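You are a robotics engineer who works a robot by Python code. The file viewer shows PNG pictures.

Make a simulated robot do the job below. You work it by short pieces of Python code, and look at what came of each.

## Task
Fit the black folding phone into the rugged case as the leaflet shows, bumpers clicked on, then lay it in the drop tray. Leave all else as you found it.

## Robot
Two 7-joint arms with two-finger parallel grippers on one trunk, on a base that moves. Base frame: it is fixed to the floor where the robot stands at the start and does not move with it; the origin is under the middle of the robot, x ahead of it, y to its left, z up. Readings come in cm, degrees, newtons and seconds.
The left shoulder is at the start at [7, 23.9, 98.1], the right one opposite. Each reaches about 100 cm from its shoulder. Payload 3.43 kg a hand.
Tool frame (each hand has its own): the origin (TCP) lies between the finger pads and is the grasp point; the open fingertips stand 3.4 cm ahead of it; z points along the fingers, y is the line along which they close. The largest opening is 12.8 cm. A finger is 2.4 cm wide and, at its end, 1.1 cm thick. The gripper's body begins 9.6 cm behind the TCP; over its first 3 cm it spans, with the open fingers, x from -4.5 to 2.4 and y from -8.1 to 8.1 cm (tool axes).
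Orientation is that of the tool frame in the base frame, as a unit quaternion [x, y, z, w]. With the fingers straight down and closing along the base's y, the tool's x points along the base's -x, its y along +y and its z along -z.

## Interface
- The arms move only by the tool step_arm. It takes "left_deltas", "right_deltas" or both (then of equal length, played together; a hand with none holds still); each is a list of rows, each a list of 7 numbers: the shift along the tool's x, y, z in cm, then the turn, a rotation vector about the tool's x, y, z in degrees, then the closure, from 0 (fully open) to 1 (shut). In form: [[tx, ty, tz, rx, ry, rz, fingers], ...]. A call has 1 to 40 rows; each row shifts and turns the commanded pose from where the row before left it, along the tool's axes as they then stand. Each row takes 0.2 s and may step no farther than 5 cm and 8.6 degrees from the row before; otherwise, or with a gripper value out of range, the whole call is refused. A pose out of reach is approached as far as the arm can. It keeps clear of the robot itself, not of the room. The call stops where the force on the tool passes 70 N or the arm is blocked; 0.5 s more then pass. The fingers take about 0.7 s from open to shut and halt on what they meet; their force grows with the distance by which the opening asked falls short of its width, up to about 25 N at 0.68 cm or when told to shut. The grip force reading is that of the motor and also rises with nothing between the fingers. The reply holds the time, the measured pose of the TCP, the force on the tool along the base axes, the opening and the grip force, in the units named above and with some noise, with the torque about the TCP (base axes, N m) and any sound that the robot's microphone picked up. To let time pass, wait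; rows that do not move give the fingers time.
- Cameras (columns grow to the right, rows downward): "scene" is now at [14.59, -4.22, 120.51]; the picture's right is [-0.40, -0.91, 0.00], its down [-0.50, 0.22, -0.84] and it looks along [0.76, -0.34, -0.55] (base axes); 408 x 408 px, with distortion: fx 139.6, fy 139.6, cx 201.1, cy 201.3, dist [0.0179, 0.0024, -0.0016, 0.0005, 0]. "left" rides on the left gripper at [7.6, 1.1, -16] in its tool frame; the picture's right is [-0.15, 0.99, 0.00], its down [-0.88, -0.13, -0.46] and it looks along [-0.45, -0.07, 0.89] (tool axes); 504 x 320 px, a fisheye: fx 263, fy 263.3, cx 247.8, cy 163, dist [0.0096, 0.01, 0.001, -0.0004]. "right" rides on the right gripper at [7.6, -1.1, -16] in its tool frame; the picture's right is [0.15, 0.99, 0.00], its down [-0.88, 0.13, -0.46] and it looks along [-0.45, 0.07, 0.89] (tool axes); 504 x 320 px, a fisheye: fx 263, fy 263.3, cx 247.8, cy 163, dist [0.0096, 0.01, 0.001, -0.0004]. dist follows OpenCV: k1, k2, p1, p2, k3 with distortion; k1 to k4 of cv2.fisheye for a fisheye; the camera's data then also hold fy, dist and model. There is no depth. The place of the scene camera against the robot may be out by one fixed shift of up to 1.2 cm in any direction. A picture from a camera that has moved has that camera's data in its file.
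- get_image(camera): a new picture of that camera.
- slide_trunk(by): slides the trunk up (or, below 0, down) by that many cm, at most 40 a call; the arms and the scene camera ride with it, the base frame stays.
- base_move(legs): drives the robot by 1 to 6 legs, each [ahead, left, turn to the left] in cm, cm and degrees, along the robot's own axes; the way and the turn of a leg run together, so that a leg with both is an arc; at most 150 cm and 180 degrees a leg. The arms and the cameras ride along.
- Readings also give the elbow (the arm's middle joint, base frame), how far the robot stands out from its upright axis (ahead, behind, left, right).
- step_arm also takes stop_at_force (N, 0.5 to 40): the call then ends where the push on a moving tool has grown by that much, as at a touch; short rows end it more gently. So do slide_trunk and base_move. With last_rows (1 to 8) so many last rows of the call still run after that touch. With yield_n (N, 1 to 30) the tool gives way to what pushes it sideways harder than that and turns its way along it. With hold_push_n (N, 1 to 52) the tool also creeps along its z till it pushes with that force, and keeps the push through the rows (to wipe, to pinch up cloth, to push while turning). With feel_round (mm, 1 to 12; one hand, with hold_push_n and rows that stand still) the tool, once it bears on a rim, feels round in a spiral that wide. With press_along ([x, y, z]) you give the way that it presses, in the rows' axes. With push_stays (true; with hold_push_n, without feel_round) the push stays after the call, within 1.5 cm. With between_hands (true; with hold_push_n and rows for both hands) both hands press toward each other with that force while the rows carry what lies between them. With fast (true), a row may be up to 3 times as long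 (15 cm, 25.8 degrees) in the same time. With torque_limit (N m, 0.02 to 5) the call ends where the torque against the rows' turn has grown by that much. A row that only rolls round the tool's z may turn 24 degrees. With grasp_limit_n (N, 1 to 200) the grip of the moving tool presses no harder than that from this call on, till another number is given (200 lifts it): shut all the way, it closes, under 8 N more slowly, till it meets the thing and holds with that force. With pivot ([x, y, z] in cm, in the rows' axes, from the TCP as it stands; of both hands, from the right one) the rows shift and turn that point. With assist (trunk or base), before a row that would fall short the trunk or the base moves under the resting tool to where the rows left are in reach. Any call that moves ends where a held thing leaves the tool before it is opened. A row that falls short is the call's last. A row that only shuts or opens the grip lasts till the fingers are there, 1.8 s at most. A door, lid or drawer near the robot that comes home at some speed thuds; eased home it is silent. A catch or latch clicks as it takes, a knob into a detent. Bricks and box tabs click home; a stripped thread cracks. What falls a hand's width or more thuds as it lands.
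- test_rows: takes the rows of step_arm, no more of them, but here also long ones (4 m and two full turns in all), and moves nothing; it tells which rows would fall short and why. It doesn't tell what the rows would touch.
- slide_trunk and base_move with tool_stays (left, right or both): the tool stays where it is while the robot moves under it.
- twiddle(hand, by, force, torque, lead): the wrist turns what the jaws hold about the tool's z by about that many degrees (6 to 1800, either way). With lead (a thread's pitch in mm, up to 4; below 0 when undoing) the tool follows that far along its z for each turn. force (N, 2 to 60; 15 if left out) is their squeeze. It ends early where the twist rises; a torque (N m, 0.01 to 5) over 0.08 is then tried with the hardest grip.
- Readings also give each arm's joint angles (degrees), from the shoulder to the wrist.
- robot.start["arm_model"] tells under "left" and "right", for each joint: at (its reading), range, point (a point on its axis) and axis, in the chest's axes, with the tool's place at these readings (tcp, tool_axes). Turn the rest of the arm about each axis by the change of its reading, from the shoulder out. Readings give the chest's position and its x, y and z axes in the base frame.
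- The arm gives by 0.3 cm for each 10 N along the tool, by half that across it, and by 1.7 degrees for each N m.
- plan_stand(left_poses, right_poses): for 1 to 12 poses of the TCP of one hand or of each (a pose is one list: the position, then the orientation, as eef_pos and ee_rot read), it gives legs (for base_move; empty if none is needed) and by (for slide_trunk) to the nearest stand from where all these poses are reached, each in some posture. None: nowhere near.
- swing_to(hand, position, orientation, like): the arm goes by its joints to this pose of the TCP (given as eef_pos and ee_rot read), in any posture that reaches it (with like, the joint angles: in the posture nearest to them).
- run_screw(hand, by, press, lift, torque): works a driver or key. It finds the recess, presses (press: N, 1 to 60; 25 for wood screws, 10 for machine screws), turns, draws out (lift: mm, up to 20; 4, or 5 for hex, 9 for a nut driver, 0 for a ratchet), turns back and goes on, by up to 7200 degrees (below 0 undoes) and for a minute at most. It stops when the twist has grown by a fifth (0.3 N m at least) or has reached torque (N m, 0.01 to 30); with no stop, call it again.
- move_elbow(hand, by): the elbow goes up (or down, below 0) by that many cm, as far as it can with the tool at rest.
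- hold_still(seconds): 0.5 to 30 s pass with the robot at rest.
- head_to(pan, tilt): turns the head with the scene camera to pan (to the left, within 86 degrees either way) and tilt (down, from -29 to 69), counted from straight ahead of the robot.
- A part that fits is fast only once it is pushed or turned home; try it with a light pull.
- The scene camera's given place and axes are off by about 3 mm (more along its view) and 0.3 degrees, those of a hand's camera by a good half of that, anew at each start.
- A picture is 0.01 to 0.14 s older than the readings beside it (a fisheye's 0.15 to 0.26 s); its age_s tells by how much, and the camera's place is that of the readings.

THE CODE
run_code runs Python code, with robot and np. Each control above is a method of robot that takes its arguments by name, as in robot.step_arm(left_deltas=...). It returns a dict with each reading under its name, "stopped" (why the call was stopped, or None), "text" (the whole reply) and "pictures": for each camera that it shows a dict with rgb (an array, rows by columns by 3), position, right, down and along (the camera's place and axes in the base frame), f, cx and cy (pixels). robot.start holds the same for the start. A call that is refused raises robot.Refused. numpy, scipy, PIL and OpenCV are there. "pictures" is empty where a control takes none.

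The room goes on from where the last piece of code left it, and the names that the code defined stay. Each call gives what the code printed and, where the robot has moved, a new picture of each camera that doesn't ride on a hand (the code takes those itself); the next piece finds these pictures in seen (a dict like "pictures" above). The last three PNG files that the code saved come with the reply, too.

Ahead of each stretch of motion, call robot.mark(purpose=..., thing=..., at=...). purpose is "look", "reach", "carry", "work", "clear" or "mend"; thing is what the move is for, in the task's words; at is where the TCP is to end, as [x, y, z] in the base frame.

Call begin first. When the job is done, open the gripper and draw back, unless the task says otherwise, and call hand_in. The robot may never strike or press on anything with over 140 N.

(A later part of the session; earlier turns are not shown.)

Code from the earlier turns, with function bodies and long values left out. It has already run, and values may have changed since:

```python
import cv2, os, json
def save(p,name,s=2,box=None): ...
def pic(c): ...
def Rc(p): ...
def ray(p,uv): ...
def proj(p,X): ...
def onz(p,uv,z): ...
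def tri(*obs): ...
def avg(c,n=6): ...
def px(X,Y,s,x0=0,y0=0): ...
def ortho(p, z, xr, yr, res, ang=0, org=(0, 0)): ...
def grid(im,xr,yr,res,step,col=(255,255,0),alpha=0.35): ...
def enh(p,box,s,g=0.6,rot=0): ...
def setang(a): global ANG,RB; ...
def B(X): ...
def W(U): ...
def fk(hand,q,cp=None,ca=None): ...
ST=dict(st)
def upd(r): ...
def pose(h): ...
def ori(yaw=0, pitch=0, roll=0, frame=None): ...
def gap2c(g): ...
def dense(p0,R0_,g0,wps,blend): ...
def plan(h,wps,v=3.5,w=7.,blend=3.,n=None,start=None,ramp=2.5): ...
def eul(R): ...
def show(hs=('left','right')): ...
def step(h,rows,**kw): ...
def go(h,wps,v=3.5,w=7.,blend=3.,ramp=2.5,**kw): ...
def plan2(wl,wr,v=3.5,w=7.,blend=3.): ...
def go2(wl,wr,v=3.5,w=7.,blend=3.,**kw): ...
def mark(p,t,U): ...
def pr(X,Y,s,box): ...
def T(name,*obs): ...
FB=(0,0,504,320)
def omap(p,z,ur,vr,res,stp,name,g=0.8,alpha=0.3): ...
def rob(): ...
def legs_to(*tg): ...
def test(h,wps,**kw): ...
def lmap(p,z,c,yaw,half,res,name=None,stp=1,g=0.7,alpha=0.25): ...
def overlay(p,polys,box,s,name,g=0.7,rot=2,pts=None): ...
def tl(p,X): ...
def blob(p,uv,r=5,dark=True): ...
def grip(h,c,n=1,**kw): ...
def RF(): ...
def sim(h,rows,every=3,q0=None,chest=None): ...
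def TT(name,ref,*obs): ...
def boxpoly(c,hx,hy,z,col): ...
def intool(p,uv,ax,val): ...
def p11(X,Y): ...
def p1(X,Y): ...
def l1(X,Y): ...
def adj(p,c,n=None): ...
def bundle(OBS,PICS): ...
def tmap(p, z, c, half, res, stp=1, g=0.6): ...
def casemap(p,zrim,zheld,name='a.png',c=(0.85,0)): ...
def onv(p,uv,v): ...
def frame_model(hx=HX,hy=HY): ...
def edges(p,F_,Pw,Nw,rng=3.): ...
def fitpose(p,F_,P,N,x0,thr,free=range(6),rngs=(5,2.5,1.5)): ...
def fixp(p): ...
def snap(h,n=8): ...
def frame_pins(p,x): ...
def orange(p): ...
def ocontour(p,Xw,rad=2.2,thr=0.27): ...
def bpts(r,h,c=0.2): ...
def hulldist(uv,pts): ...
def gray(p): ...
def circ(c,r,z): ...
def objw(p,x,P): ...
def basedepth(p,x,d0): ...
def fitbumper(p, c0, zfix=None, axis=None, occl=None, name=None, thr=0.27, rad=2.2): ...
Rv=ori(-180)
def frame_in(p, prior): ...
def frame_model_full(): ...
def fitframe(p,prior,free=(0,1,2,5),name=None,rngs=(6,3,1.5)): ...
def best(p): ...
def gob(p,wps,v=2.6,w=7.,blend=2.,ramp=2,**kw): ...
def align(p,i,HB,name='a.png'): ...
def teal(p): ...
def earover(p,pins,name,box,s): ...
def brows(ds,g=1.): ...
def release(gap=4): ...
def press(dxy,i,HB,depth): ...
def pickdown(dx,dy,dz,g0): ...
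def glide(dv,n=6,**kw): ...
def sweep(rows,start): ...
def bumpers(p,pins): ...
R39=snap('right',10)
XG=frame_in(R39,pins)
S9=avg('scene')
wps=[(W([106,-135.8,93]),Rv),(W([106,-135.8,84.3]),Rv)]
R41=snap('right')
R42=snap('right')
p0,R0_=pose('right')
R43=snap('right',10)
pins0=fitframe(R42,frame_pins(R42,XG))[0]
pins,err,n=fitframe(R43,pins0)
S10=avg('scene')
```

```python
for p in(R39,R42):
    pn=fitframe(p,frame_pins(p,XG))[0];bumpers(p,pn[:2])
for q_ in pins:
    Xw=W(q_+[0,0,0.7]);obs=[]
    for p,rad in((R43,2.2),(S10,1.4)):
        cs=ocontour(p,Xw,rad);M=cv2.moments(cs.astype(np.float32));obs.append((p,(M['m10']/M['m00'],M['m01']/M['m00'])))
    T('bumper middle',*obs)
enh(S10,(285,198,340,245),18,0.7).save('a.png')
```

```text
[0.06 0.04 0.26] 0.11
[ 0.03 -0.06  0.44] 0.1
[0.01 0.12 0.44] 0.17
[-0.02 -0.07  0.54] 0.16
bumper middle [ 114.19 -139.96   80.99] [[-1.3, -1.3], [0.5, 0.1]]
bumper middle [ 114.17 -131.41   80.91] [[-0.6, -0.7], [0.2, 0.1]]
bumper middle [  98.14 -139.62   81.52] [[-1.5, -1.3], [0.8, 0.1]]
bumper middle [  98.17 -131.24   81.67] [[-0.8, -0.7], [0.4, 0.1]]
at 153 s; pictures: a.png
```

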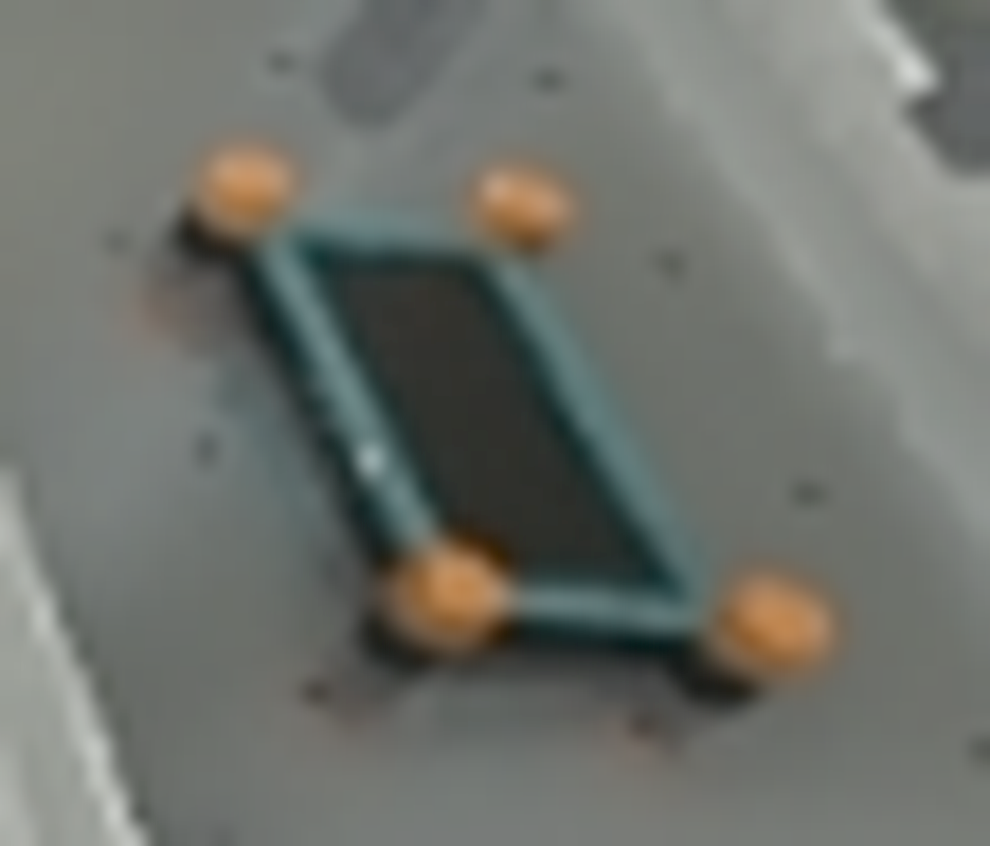

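Request:
hand_in()

```text
Handed in.
```

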